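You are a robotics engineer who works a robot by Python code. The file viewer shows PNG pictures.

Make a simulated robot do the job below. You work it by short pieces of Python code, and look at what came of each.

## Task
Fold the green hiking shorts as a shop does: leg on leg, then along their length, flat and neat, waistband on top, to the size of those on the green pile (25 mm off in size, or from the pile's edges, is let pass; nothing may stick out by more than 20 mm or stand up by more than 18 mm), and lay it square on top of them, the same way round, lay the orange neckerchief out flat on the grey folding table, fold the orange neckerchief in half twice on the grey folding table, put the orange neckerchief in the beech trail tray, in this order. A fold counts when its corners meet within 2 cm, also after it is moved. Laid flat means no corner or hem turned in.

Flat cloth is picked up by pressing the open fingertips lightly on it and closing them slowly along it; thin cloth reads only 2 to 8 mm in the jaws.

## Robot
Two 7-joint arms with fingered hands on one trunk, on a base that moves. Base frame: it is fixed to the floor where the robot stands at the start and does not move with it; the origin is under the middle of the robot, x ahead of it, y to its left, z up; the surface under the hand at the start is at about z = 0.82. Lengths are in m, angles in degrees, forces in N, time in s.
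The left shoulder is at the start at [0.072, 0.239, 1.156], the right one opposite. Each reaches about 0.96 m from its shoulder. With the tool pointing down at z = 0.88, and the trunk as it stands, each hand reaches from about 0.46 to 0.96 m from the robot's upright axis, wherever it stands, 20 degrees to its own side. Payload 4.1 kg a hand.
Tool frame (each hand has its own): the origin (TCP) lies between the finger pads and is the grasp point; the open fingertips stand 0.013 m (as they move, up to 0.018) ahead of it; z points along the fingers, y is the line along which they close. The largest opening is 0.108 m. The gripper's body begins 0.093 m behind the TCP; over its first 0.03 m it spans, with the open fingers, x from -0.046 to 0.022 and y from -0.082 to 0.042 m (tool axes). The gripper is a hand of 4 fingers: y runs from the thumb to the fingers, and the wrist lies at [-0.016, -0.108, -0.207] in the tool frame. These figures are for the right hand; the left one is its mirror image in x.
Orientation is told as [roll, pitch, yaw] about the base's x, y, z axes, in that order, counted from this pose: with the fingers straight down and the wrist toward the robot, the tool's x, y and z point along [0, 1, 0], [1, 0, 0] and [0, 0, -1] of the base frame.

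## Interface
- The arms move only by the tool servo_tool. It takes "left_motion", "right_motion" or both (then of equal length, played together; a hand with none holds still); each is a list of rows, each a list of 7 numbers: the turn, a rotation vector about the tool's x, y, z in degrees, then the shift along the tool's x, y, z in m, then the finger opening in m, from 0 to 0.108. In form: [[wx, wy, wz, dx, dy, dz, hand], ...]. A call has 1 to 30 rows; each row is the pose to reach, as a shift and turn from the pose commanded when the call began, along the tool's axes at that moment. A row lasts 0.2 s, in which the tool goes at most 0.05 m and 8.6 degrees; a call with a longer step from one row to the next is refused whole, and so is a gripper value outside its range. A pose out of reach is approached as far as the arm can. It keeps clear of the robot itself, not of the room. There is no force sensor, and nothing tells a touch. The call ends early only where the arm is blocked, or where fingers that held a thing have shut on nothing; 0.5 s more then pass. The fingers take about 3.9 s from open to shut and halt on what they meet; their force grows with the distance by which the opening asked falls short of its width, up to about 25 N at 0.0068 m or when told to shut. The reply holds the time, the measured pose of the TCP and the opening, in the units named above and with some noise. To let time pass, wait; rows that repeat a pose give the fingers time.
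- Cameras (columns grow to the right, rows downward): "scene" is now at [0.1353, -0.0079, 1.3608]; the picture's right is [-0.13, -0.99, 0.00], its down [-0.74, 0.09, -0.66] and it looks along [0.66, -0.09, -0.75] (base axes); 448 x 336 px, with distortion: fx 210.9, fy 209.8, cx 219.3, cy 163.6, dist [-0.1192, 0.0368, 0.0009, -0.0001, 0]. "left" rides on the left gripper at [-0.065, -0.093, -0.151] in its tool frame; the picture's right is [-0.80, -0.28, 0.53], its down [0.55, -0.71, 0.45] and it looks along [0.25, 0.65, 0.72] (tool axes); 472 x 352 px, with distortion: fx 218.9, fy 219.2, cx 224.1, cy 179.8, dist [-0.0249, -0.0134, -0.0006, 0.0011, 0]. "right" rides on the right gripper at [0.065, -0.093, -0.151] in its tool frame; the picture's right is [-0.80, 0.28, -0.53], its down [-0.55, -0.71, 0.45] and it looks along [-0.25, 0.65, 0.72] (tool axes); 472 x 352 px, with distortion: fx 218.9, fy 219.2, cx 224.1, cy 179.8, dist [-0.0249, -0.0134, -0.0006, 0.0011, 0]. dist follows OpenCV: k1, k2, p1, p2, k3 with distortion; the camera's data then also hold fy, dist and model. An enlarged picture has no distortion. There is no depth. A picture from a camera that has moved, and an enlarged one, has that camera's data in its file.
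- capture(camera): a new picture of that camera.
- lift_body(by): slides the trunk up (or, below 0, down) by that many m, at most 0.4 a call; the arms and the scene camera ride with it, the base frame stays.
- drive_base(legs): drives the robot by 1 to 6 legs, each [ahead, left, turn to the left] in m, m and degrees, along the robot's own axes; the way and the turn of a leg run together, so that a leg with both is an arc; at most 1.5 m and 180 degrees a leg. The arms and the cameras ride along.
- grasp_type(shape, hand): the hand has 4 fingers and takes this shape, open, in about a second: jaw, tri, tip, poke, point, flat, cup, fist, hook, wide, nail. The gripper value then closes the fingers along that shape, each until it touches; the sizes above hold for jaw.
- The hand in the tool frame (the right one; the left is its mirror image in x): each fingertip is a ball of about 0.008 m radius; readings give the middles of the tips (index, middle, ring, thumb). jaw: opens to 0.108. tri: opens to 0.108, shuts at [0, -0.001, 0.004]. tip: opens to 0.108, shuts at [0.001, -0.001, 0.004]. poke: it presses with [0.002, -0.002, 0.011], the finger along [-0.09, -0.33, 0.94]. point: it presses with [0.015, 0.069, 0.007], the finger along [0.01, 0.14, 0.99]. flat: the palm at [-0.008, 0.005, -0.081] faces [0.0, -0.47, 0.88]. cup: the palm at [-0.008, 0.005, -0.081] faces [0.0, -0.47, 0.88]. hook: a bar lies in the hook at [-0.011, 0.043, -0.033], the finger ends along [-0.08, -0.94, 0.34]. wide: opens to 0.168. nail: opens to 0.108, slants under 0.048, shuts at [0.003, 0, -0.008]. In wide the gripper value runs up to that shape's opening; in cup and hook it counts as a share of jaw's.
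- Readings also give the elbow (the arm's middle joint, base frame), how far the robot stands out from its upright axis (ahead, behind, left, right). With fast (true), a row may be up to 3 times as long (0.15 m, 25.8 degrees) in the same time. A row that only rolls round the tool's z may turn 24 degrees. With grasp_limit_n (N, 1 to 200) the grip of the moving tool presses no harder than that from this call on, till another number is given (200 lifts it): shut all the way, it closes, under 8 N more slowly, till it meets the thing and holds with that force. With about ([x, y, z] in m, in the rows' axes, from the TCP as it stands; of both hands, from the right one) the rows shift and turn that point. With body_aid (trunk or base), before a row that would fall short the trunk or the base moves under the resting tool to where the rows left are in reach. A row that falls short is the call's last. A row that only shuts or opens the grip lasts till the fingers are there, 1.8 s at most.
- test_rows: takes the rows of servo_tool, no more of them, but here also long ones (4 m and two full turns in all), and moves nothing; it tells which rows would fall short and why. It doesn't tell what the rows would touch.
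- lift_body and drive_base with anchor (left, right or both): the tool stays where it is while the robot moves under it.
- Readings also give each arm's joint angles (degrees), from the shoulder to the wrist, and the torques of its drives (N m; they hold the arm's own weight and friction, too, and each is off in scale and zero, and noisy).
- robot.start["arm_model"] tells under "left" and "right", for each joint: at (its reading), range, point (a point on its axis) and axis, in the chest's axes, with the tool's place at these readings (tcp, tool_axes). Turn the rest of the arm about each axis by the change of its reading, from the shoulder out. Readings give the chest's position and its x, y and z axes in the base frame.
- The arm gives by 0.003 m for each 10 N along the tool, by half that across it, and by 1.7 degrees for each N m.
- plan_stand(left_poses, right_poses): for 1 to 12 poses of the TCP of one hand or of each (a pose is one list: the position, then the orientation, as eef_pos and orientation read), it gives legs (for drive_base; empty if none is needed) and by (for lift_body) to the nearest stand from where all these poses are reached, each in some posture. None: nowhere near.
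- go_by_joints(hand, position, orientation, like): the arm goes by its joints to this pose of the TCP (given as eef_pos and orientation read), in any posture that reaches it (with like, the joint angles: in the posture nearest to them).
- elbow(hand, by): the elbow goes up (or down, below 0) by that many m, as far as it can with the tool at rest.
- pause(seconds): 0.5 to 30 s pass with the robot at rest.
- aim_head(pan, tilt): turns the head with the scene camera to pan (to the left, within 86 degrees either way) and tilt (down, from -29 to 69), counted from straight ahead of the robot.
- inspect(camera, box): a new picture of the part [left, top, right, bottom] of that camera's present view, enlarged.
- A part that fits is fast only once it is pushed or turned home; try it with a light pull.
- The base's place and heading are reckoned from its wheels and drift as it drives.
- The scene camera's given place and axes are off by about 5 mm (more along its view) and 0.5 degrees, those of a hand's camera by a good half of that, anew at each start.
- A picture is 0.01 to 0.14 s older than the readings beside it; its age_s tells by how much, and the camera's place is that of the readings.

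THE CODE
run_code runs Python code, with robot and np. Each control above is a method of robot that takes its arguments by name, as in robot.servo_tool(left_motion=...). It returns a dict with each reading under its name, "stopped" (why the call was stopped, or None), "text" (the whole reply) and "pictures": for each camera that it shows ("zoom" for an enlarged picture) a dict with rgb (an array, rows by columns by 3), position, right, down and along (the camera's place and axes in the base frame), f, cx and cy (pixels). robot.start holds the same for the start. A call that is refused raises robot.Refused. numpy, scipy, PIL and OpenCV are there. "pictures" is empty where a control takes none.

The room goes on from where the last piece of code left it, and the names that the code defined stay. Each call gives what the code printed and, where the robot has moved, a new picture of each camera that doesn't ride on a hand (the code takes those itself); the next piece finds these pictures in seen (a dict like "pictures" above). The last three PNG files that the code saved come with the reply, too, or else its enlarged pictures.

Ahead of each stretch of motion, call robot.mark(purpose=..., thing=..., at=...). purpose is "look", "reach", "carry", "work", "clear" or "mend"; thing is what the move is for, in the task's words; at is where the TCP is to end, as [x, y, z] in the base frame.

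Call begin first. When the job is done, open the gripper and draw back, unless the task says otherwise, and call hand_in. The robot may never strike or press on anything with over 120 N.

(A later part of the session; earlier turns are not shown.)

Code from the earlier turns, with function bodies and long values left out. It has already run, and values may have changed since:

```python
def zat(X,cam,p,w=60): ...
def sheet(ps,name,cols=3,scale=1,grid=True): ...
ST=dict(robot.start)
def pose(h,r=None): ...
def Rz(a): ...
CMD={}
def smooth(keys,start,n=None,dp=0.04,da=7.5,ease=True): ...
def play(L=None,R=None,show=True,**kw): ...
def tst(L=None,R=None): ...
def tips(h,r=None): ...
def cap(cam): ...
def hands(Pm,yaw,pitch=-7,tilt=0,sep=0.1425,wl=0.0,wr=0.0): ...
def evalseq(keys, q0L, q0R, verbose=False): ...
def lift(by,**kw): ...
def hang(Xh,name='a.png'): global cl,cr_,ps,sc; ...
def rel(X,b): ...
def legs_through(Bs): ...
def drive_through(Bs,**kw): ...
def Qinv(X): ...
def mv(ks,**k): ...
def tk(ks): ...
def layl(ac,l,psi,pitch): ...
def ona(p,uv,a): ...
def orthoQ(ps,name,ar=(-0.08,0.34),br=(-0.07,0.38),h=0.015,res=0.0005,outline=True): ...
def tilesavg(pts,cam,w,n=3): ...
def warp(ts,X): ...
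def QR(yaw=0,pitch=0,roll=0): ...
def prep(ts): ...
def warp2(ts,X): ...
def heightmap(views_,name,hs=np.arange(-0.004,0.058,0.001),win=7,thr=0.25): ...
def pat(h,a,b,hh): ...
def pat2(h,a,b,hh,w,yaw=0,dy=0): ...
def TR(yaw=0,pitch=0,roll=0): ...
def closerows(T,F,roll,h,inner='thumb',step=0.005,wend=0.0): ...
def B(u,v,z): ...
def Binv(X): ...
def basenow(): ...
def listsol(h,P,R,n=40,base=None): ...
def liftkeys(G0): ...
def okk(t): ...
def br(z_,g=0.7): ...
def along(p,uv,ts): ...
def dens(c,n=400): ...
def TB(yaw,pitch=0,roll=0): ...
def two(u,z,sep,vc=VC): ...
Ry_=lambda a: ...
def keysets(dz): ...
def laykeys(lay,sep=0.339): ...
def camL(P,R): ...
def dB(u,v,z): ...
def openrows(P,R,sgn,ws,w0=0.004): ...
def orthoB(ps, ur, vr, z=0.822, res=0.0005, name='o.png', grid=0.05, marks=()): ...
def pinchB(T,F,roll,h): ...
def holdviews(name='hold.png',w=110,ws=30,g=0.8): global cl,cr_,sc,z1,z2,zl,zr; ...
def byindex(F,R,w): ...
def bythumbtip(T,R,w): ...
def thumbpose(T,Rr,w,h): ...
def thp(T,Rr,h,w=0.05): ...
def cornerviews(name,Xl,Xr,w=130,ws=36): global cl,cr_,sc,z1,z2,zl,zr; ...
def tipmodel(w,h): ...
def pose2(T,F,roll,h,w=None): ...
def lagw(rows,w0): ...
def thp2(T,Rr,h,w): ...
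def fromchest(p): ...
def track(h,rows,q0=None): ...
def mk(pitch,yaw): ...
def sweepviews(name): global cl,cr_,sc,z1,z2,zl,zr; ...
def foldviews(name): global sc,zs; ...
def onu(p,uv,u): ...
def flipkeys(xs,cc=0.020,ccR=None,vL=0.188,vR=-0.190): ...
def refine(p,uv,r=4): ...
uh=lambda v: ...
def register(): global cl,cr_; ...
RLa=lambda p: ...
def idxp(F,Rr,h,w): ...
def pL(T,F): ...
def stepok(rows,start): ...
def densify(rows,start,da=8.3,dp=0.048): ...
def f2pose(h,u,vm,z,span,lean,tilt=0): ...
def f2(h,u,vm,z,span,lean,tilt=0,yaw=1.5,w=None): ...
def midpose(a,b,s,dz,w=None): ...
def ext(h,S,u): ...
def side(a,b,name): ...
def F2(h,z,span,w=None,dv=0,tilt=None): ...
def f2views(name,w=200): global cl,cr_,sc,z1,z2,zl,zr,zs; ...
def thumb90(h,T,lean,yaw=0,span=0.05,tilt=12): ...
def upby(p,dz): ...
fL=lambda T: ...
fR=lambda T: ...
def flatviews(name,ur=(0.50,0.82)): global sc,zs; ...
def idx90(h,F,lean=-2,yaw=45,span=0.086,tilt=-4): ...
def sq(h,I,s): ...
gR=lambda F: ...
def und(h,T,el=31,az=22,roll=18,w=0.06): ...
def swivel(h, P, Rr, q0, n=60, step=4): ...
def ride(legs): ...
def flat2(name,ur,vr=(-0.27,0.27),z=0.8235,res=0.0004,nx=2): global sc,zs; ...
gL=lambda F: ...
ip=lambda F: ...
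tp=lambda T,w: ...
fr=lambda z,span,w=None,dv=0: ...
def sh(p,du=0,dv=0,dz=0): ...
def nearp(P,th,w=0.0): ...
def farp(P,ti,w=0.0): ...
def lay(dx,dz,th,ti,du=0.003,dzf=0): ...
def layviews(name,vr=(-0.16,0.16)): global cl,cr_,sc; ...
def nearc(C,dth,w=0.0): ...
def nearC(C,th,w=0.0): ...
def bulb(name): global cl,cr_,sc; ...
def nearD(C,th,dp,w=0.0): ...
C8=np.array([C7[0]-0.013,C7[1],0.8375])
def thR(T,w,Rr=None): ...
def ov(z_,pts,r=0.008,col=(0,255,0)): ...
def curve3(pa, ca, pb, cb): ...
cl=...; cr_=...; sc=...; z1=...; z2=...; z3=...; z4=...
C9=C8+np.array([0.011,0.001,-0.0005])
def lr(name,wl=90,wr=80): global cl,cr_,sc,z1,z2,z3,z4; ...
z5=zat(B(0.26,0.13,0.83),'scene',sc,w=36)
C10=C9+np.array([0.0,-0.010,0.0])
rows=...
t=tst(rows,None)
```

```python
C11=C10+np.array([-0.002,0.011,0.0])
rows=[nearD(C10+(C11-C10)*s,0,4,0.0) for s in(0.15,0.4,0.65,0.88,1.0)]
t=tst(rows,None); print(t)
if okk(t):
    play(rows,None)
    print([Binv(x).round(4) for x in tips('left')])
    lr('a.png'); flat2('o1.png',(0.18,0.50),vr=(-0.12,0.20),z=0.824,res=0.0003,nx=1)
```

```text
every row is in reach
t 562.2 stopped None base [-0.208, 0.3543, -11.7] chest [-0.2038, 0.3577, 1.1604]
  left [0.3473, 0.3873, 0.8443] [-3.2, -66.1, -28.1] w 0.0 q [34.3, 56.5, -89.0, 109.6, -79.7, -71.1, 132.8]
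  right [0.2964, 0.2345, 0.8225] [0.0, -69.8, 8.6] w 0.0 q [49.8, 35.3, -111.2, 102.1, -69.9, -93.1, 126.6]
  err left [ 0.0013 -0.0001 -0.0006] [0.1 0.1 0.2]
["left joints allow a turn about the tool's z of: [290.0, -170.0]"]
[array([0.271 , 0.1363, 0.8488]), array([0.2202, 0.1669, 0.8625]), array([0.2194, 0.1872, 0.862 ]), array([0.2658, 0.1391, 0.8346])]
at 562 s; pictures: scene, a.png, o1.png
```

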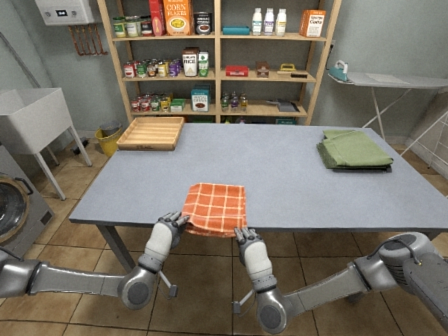

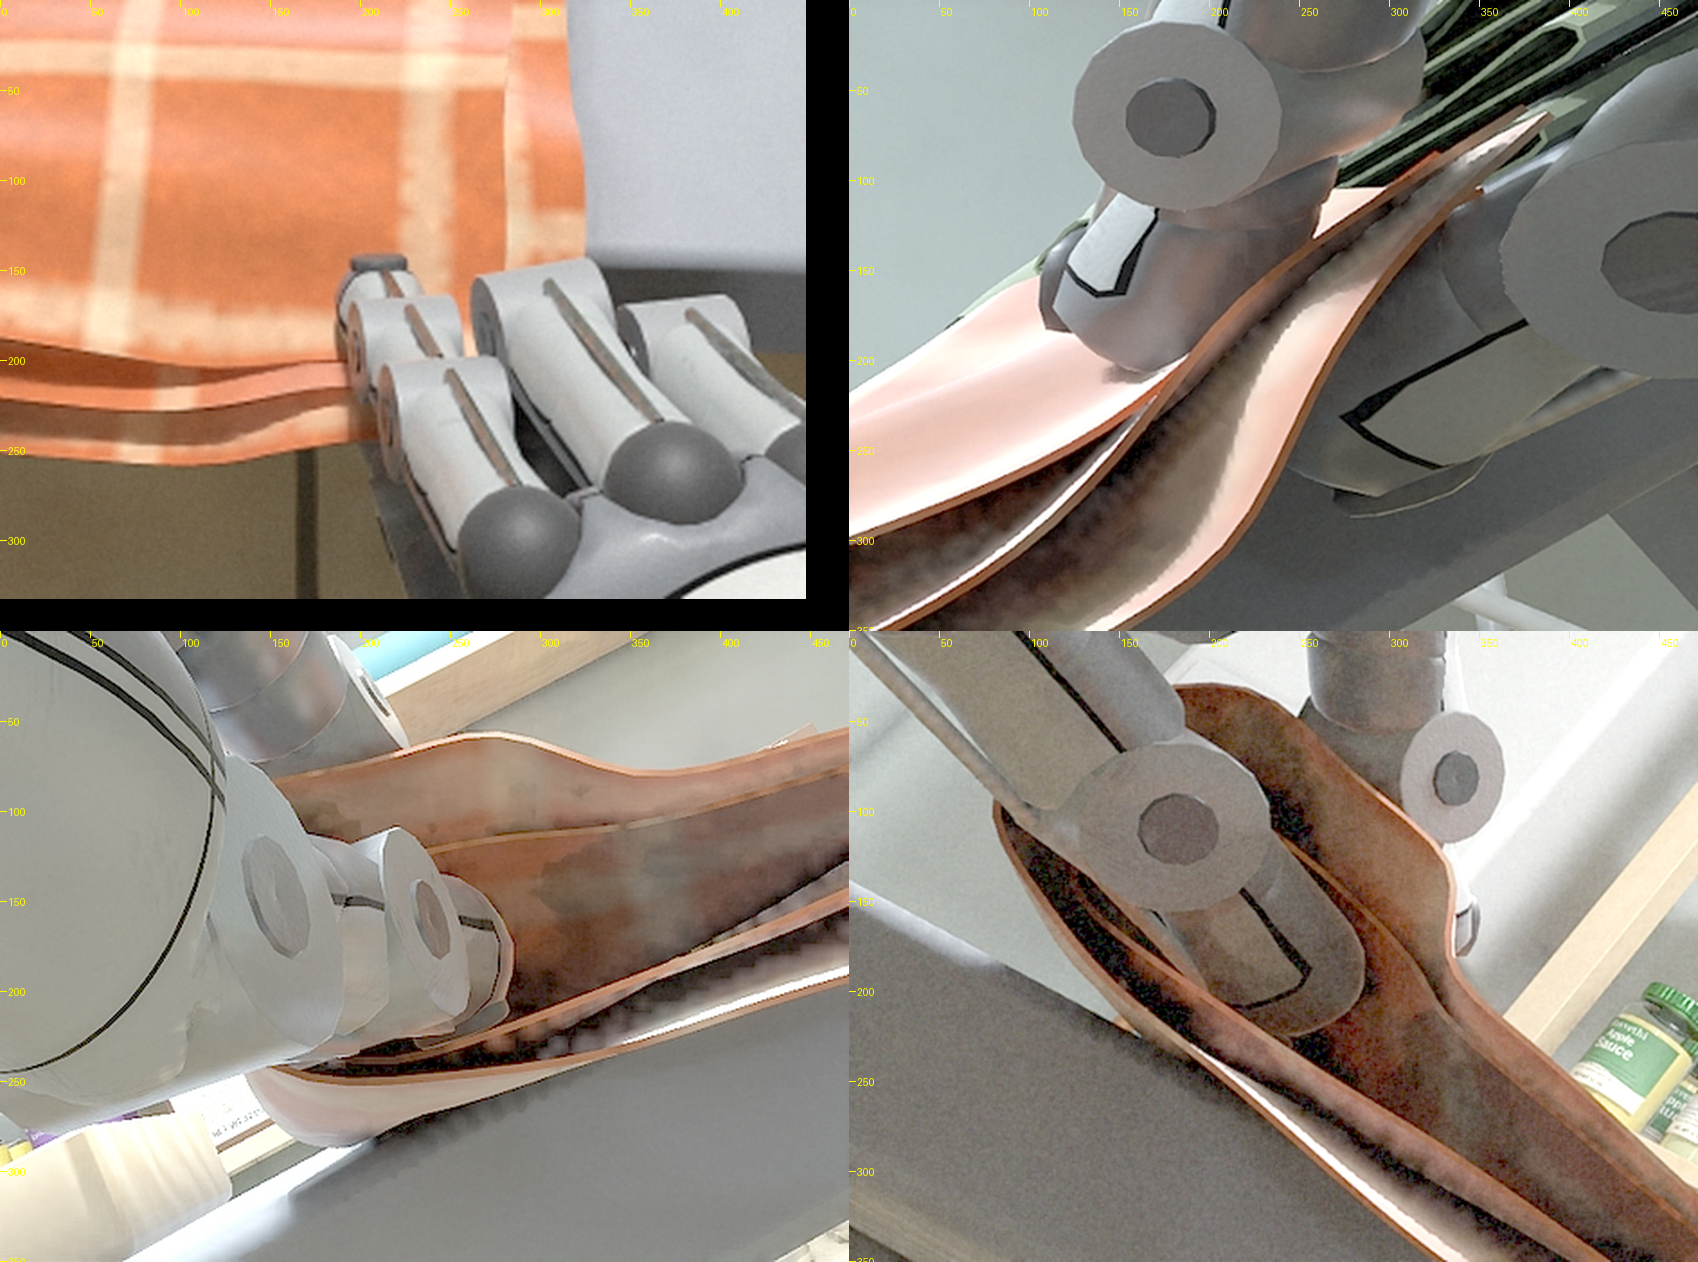

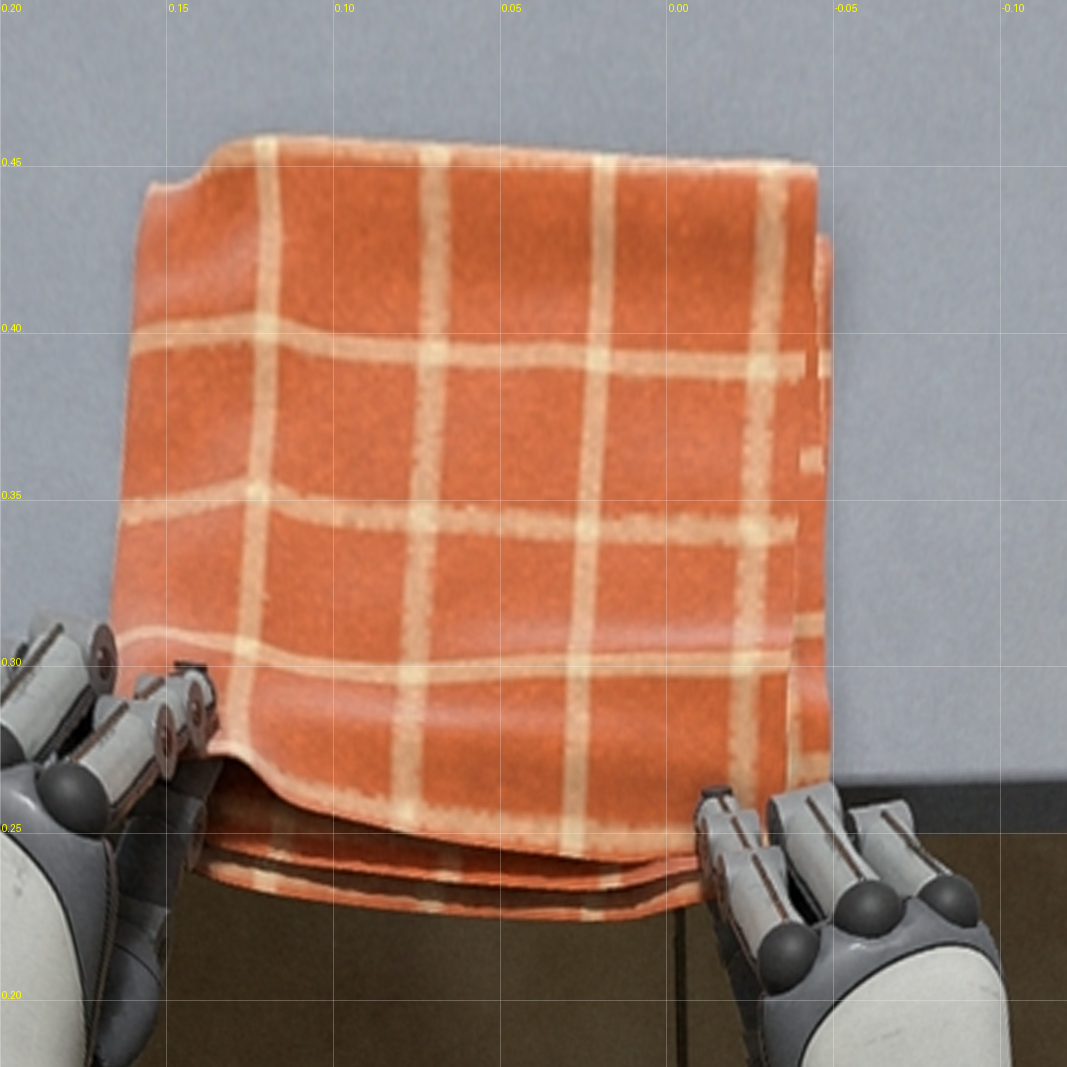

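```python
C12=C11+np.array([-0.001,0.006,0.0])
rows=[nearD(C11+(C12-C11)*s,0,4,0.0) for s in(0.2,0.5,0.8,1.0)]
t=tst(rows,None); print(t)
if okk(t):
    play(rows,None)
    print([Binv(x).round(4) for x in tips('left')])
    lr('a.png'); flat2('o1.png',(0.18,0.50),vr=(-0.12,0.20),z=0.824,res=0.0003,nx=1)
```

```text
every row is in reach
t 563.5 stopped None base [-0.208, 0.3543, -11.7] chest [-0.2037, 0.3578, 1.1614]
  left [0.3479, 0.3935, 0.8448] [-3.4, -66.2, -28.0] w 0.0 q [34.9, 57.3, -90.0, 109.5, -79.9, -71.7, 133.9]
  right [0.2967, 0.2352, 0.8226] [0.0, -69.9, 8.6] w 0.0 q [49.7, 35.2, -111.2, 101.9, -69.9, -93.1, 126.7]
  err left [ 0.0017  0.     -0.0001] [-0.   0.   0.1]
["left joints allow a turn about the tool's z of: [290.0, -170.0]"]
[array([0.2703, 0.1425, 0.8493]), array([0.2196, 0.1732, 0.8628]), array([0.2188, 0.1934, 0.8623]), array([0.2652, 0.1453, 0.8351])]
at 564 s; pictures: scene, a.png, o1.png
```

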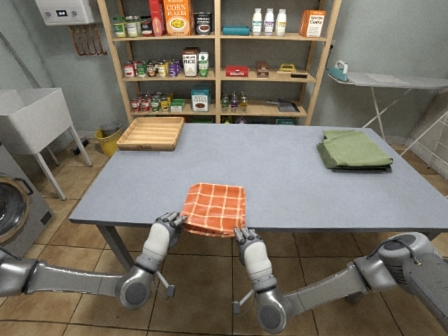

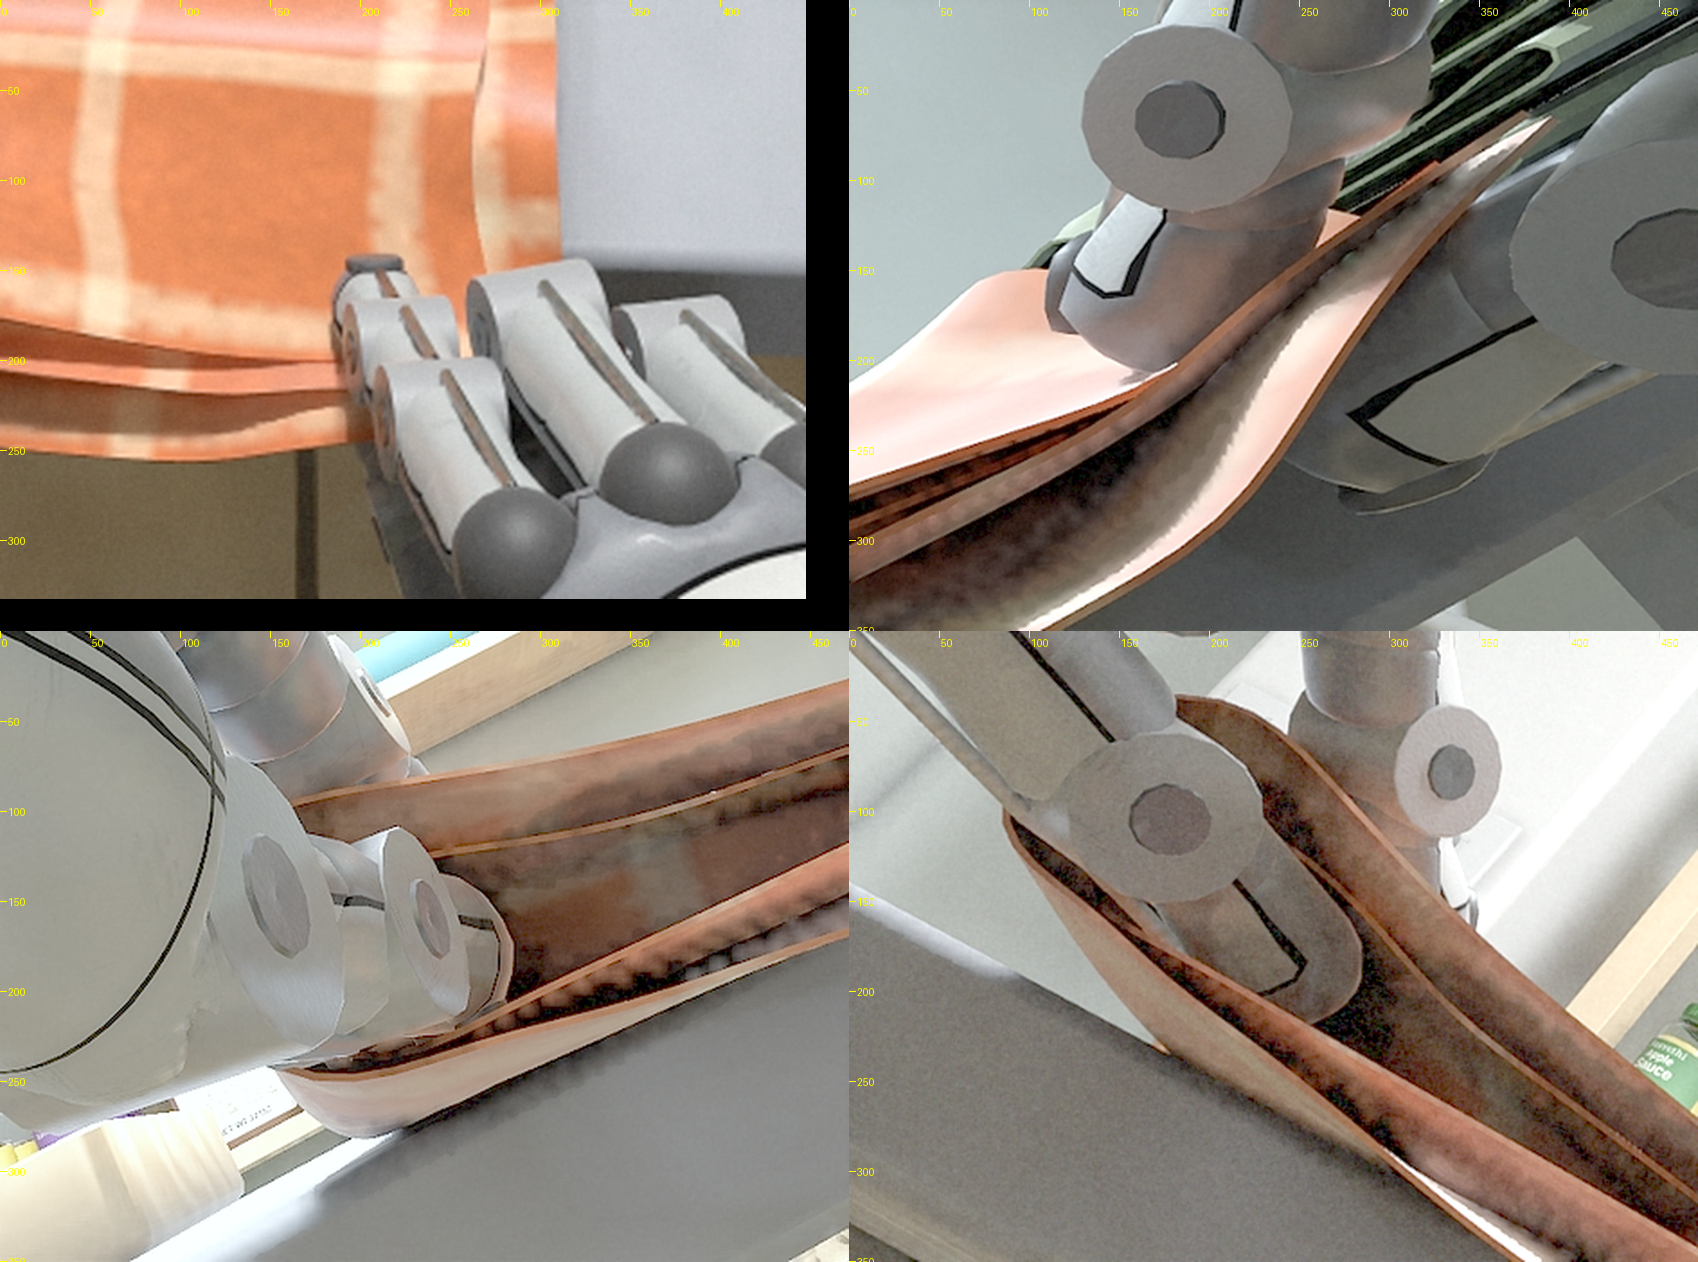

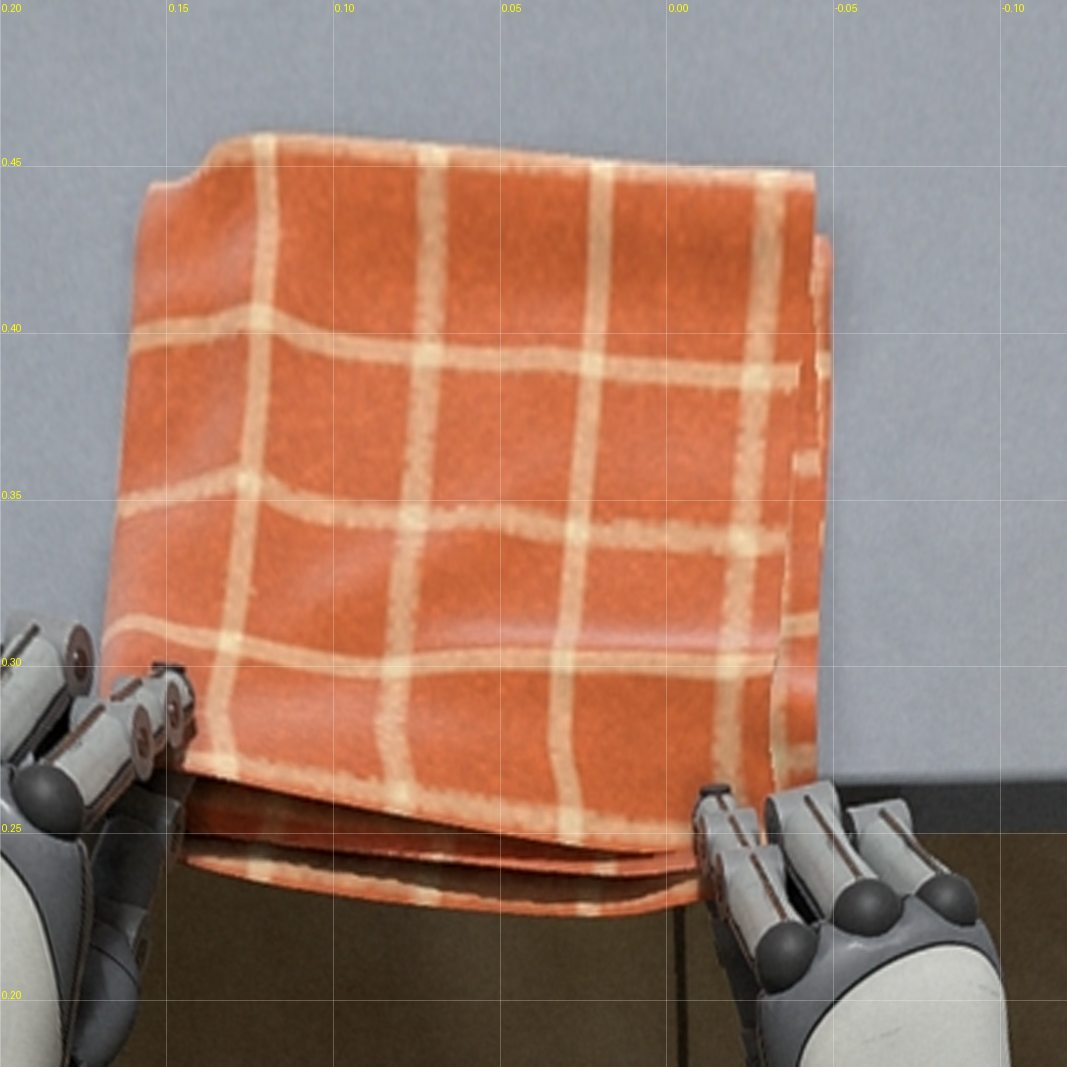

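```python
rows=[nearD(C12+np.array([0.0015*s,0,0]),0,4,w) for s,w in((0.4,0.006),(0.8,0.011),(1,0.015),(1,0.015))]
C13=C12+np.array([0.0015,0,0])
t=tst(rows,None); print(t)
if okk(t):
    play(rows,None)
    print([Binv(x).round(4) for x in tips('left')])
    lr('a.png'); flat2('o1.png',(0.18,0.50),vr=(-0.12,0.20),z=0.824,res=0.0003,nx=1)
```

```text
every row is in reach
t 564.9 stopped None base [-0.208, 0.3543, -11.7] chest [-0.2037, 0.3578, 1.1613]
  left [0.3514, 0.3908, 0.851] [-3.2, -66.2, -28.1] w 0.0198 q [35.3, 57.4, -89.5, 110.2, -79.0, -71.2, 133.1]
  right [0.2965, 0.2345, 0.8224] [0.0, -69.8, 8.6] w 0.0 q [49.7, 35.3, -111.2, 101.9, -69.9, -93.1, 126.7]
  err left [ 0.0017  0.0001 -0.0008] [ 0.1 -0.   0.2]
["left joints allow a turn about the tool's z of: [290.0, -170.0]"]
[array([0.2783, 0.1427, 0.8635]), array([0.226 , 0.1708, 0.8673]), array([0.2236, 0.1906, 0.8688]), array([0.2631, 0.1475, 0.8326])]
at 565 s; pictures: scene, a.png, o1.png
```

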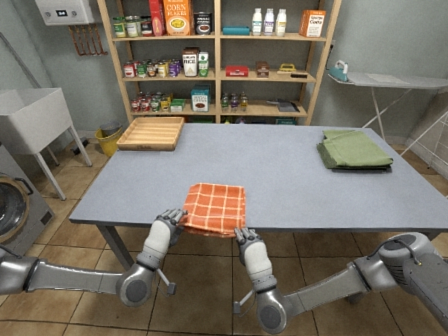

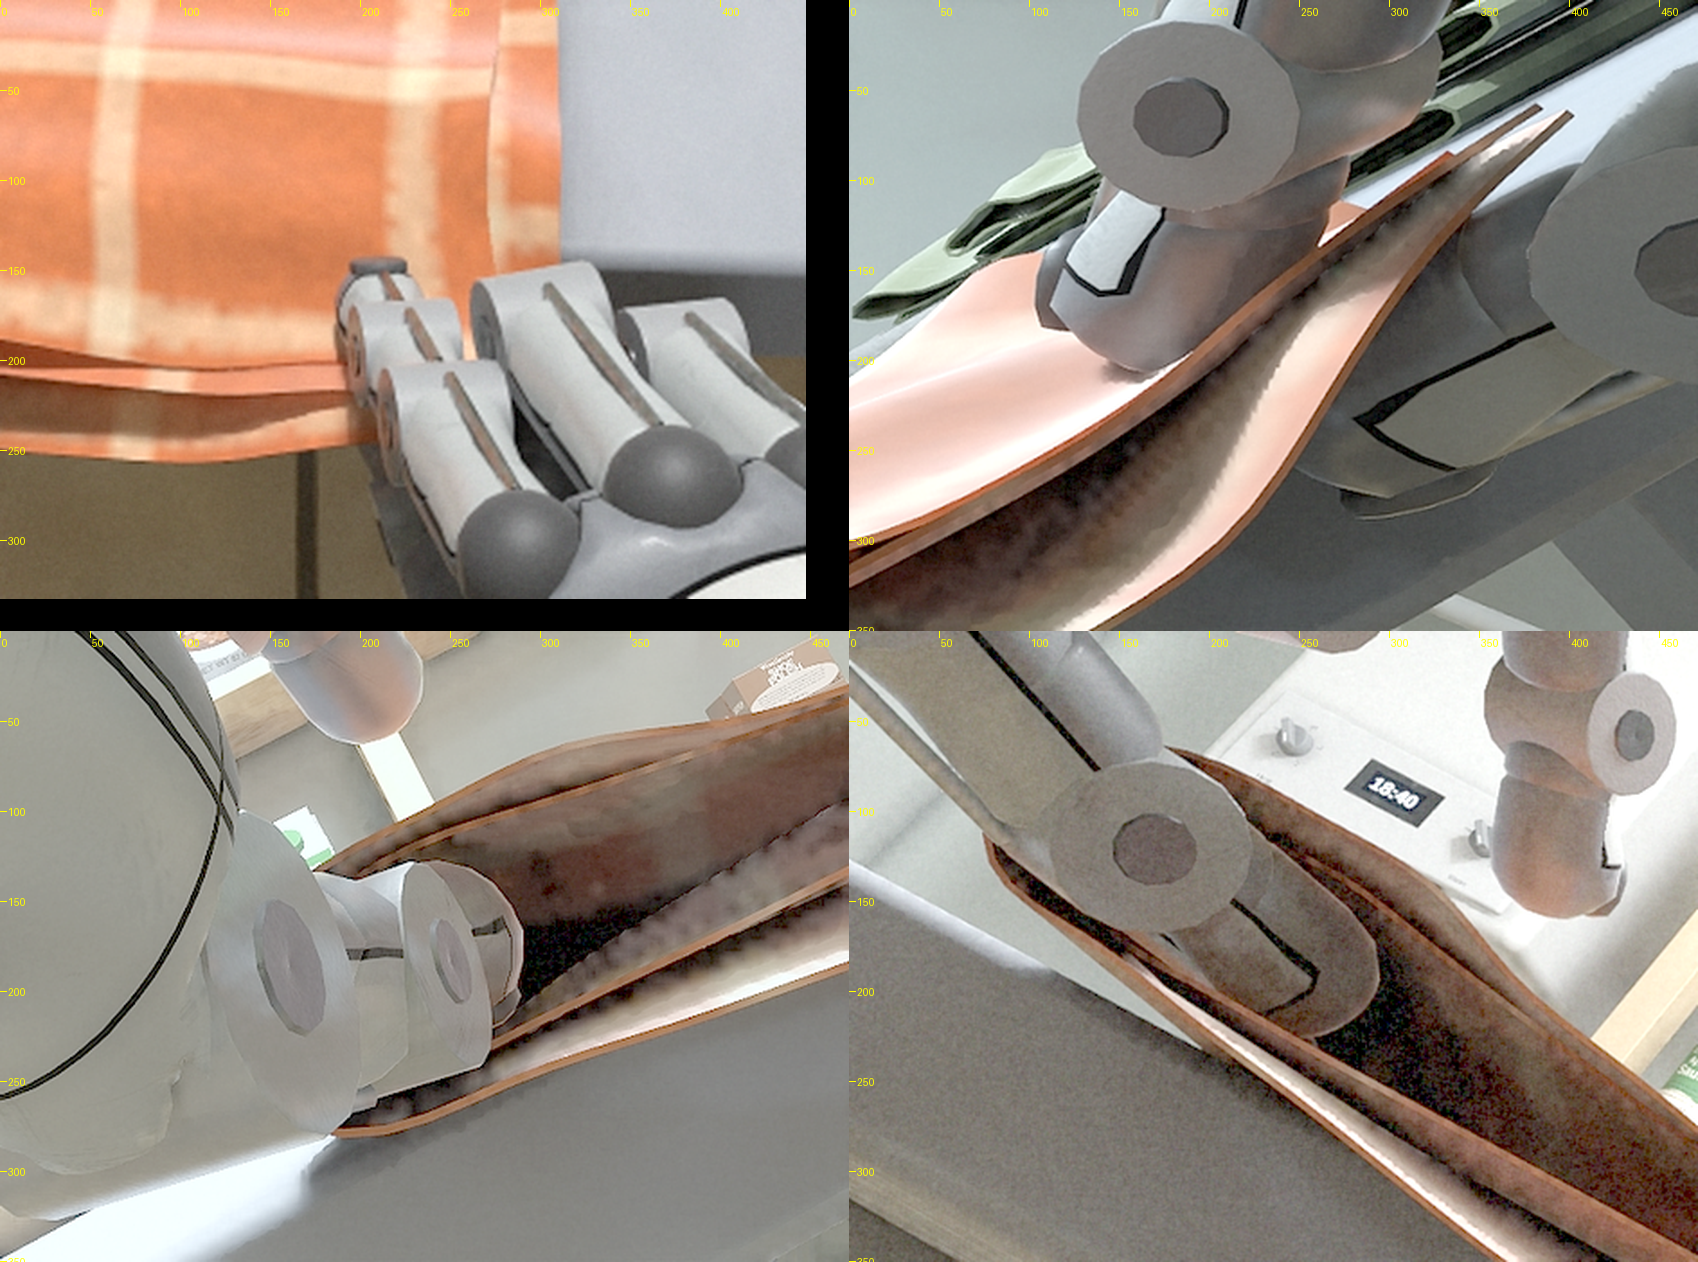

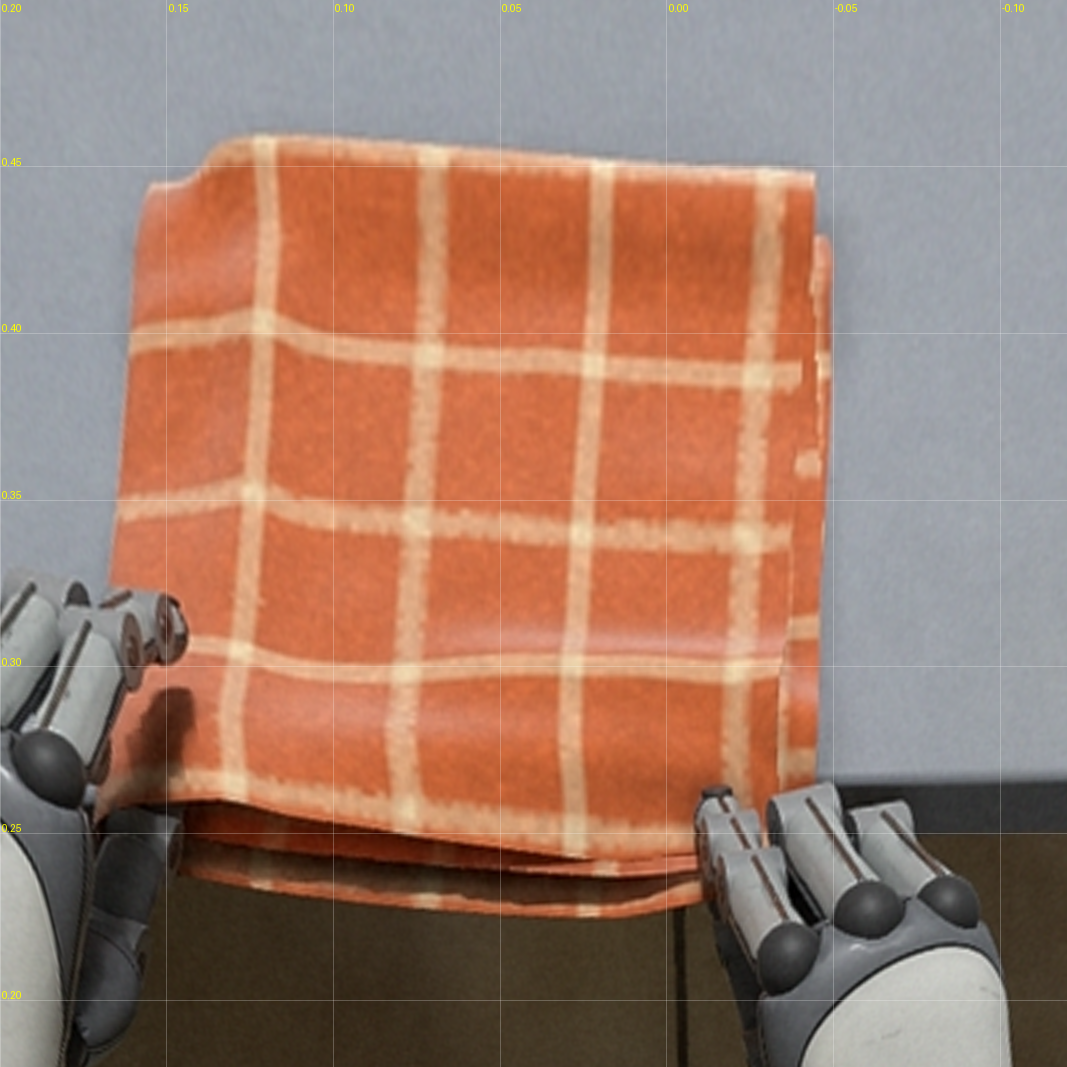

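```python
RL0=CMD['left'][1].copy(); tL=np.array(ST['left_fingertips'][3]); eL=pose('left')[0]-CMD['left'][0]
print(tL,eL)
def thL(T,dyaw=0,w=None):
    Rr=Rz(dyaw)@RL0
    return (B(*T)-Rr@tL-eL,Rr,CMD['left'][2] if w is None else w)
keys=[thL((0.264,0.135,0.8350),-1),thL((0.266,0.08,0.8357),-8),thL((0.268,0.030,0.8357),-15)]
rowsL=smooth(keys,CMD['left'],dp=0.014)
for r_,(q,lo,el) in zip(rowsL,track('left',rowsL)):
    print(Binv(r_[0]+r_[1]@tL).round(3),q.round(0),round(lo,3),Binv(el).round(3),'cam',Binv(r_[0]+r_[1]@np.array([-0.065,-0.093,-0.151])).round(3))
print(Binv(cr_['position']))
print(tst(rowsL,None))
```

```text
[ 0.0009 -0.0192  0.002 ] [ 0.0017  0.0001 -0.0008]
[0.262 0.139 0.835] [ 36.  58. -90. 111. -79. -70. 133.] 0.767 [-0.002  0.525  0.987] cam [0.08  0.137 0.831]
[0.263 0.13  0.836] [ 36.  57. -90. 111. -79. -70. 133.] 0.768 [0.002 0.52  0.985] cam [0.08  0.131 0.832]
[0.263 0.118 0.836] [ 37.  56. -90. 110. -79. -69. 133.] 0.768 [0.007 0.516 0.983] cam [0.081 0.124 0.832]
[0.264 0.104 0.836] [ 38.  55. -90. 110. -79. -68. 133.] 0.768 [0.014 0.509 0.98 ] cam [0.082 0.115 0.832]
[0.264 0.088 0.836] [ 39.  53. -90. 109. -79. -66. 133.] 0.768 [0.021 0.502 0.978] cam [0.083 0.106 0.832]
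[0.265 0.073 0.836] [ 40.  52. -91. 108. -80. -65. 134.] 0.768 [0.029 0.495 0.976] cam [0.084 0.097 0.832]
[0.265 0.059 0.836] [ 41.  51. -91. 108. -80. -63. 135.] 0.768 [0.036 0.488 0.975] cam [0.086 0.089 0.832]
[0.266 0.047 0.836] [ 42.  50. -91. 107. -80. -62. 135.] 0.768 [0.042 0.482 0.975] cam [0.087 0.082 0.832]
[0.266 0.037 0.836] [ 42.  49. -91. 106. -81. -61. 136.] 0.768 [0.047 0.477 0.974] cam [0.088 0.077 0.832]
[0.266 0.03  0.836] [ 43.  48. -92. 106. -81. -61. 136.] 0.768 [0.051 0.473 0.974] cam [0.089 0.073 0.832]
[ 0.0581 -0.0177  0.7849]
every row is in reach
at 565 s; pictures: scene
```

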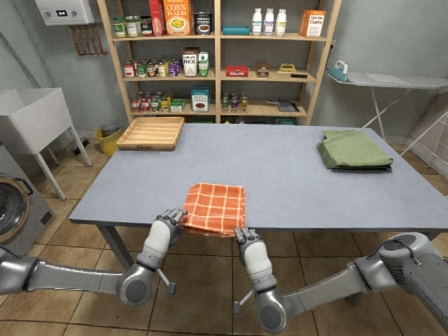

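```python
robot.mark(purpose='mend',thing='orange neckerchief',at=[float(x) for x in rowsL[-1][0]])
play(rowsL,None)
print([Binv(x).round(4) for x in tips('left')])
lr('a.png',wl=130,wr=130); flat2('o1.png',(0.18,0.50),vr=(-0.12,0.20),z=0.824,res=0.0003,nx=1)
```

```text
t 567.4 stopped None base [-0.208, 0.3543, -11.7] chest [-0.2035, 0.3573, 1.161]
  left [0.3319, 0.2735, 0.8542] [-4.0, -66.2, -42.7] w 0.0149 q [43.1, 47.8, -91.6, 105.2, -81.3, -60.8, 136.5]
  right [0.2963, 0.2342, 0.8223] [0.1, -69.8, 8.6] w 0.0 q [49.7, 35.3, -111.2, 102.0, -69.9, -93.2, 126.6]
  err left [ 0.0015  0.0001 -0.0007] [-0.2  0.2 -0.1]
["left joints allow a turn about the tool's z of: [250.0, -170.0]"]
[array([0.2805, 0.0195, 0.8665]), array([0.2383, 0.0624, 0.8704]), array([0.2411, 0.0821, 0.8718]), array([0.2695, 0.0278, 0.8378])]
at 567 s; pictures: scene, a.png, o1.png
```

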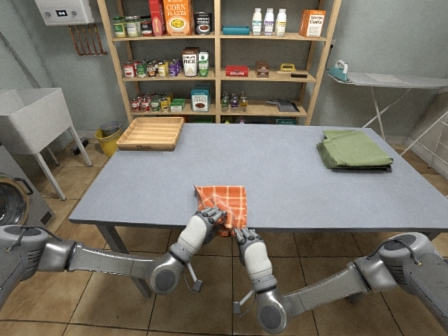

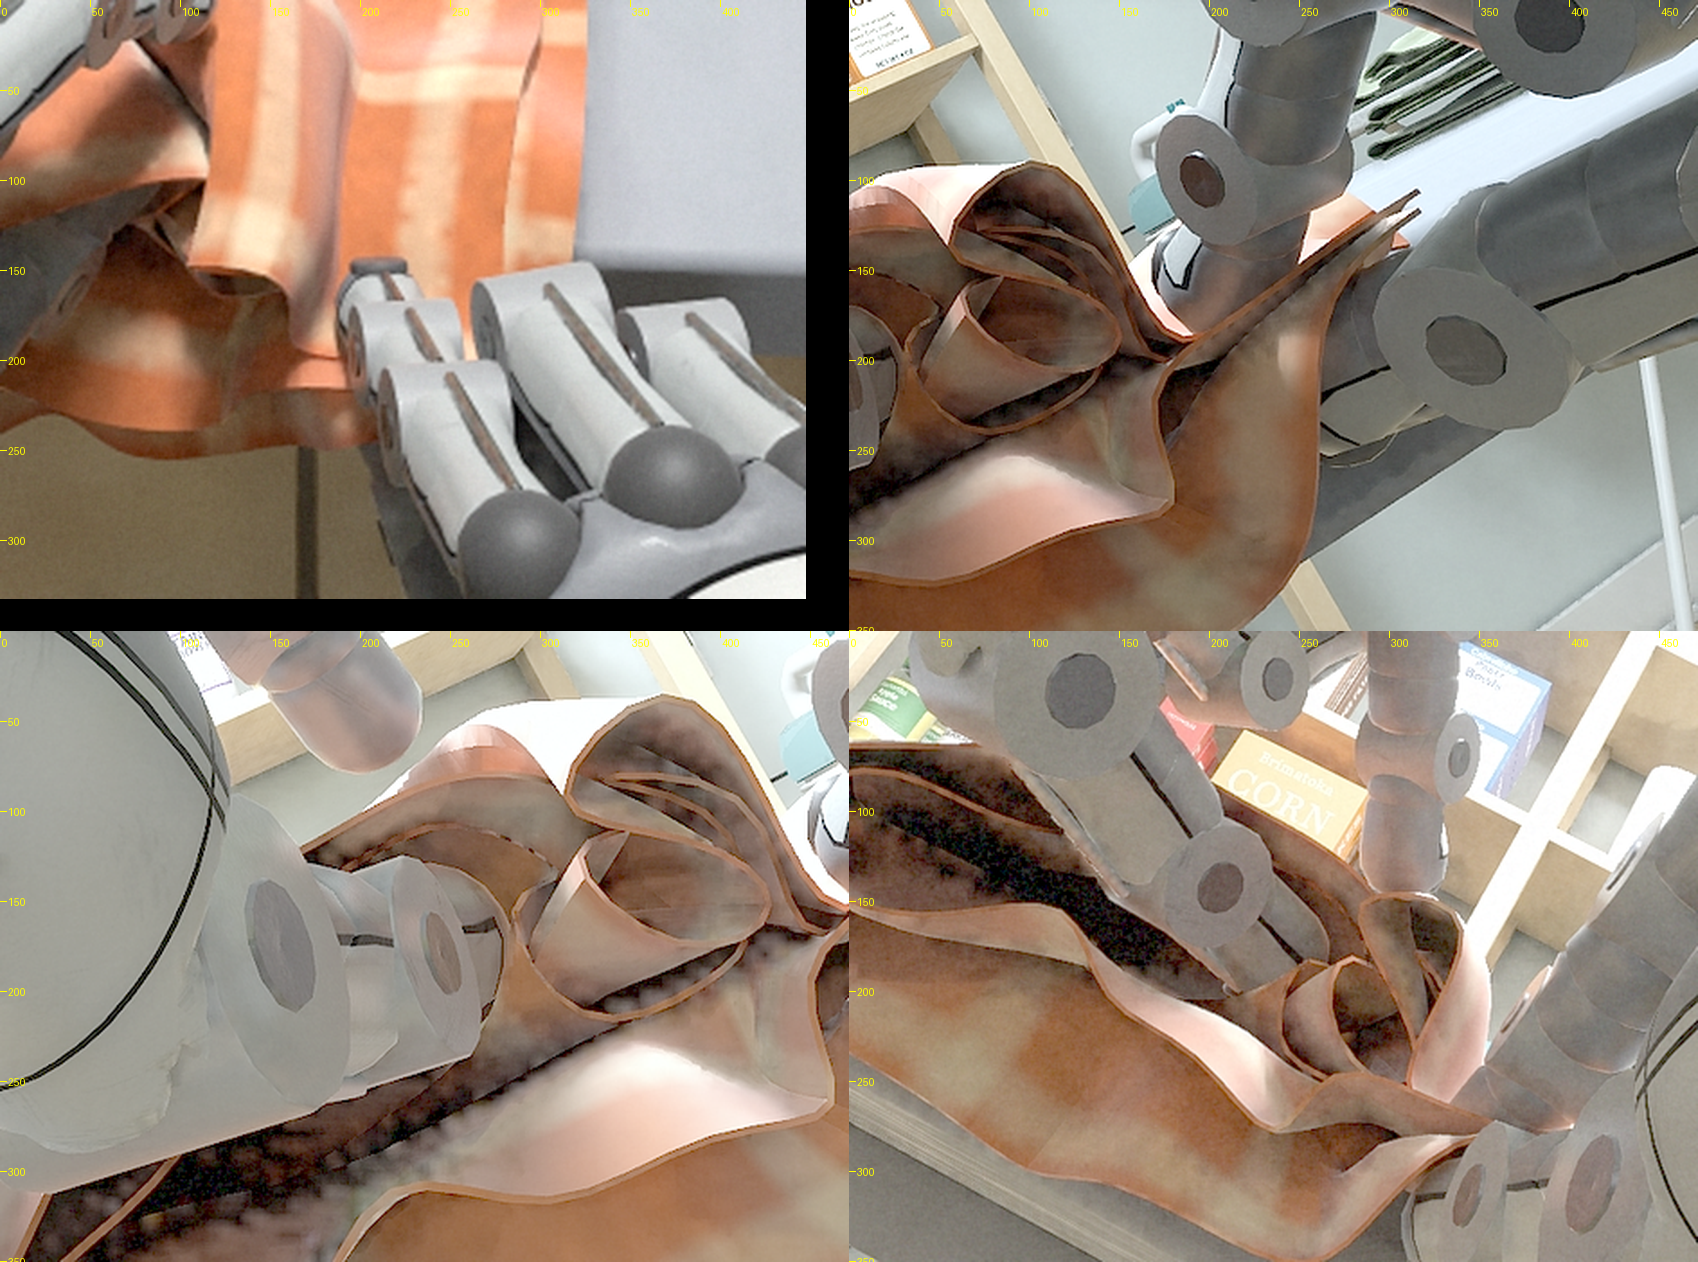

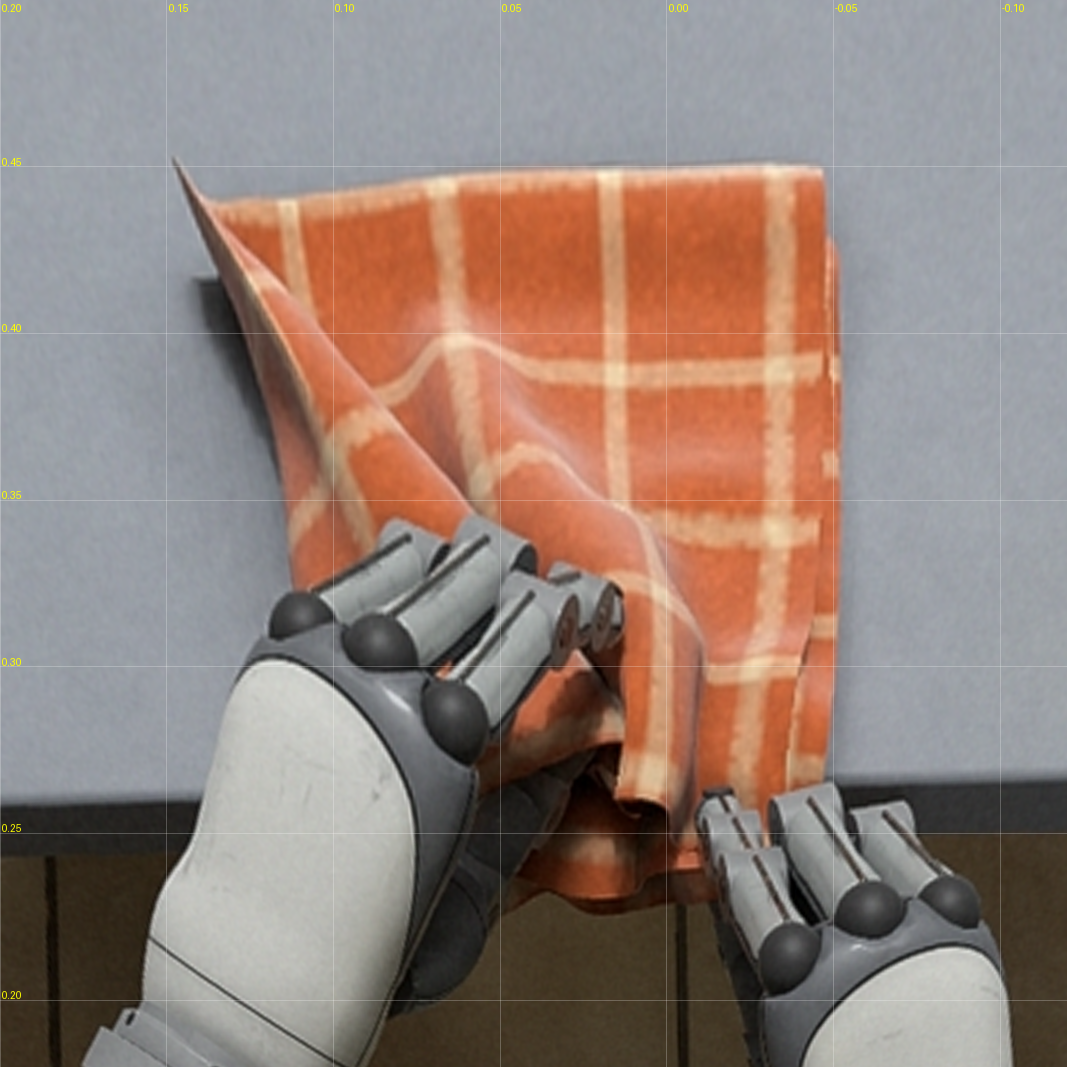

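```python
tL=np.array(ST['left_fingertips'][3]); eL=pose('left')[0]-CMD['left'][0]
keys=[thL((0.268,0.08,0.8365),-7),thL((0.266,0.130,0.836),2)]
rowsL=smooth(keys,CMD['left'],dp=0.012)
t=tst(rowsL,None); print(t)
if okk(t):
    robot.mark(purpose='mend',thing='orange neckerchief',at=[float(x) for x in rowsL[-1][0]])
    play(rowsL,None)
    print([Binv(x).round(4) for x in tips('left')])
    lr('a.png',wl=130,wr=130); flat2('o1.png',(0.18,0.50),vr=(-0.12,0.20),z=0.824,res=0.0003,nx=1)
```

```text
every row is in reach
t 569.9 stopped None base [-0.208, 0.3543, -11.7] chest [-0.2038, 0.3577, 1.1611]
  left [0.349, 0.3751, 0.8525] [-3.7, -66.0, -25.8] w 0.0149 q [34.3, 54.3, -88.1, 110.7, -77.0, -72.2, 128.6]
  right [0.2964, 0.2344, 0.8224] [0.0, -69.8, 8.6] w 0.0 q [49.7, 35.3, -111.2, 102.0, -69.9, -93.1, 126.7]
  err left [ 0.0015  0.0001 -0.0005] [-0.   0.2  0.1]
["left joints allow a turn about the tool's z of: [140.0, -160.0]"]
[array([0.279 , 0.1252, 0.8648]), array([0.226 , 0.1536, 0.8689]), array([0.2229, 0.1733, 0.8704]), array([0.266 , 0.13  , 0.8361])]
at 570 s; pictures: scene, a.png, o1.png
```

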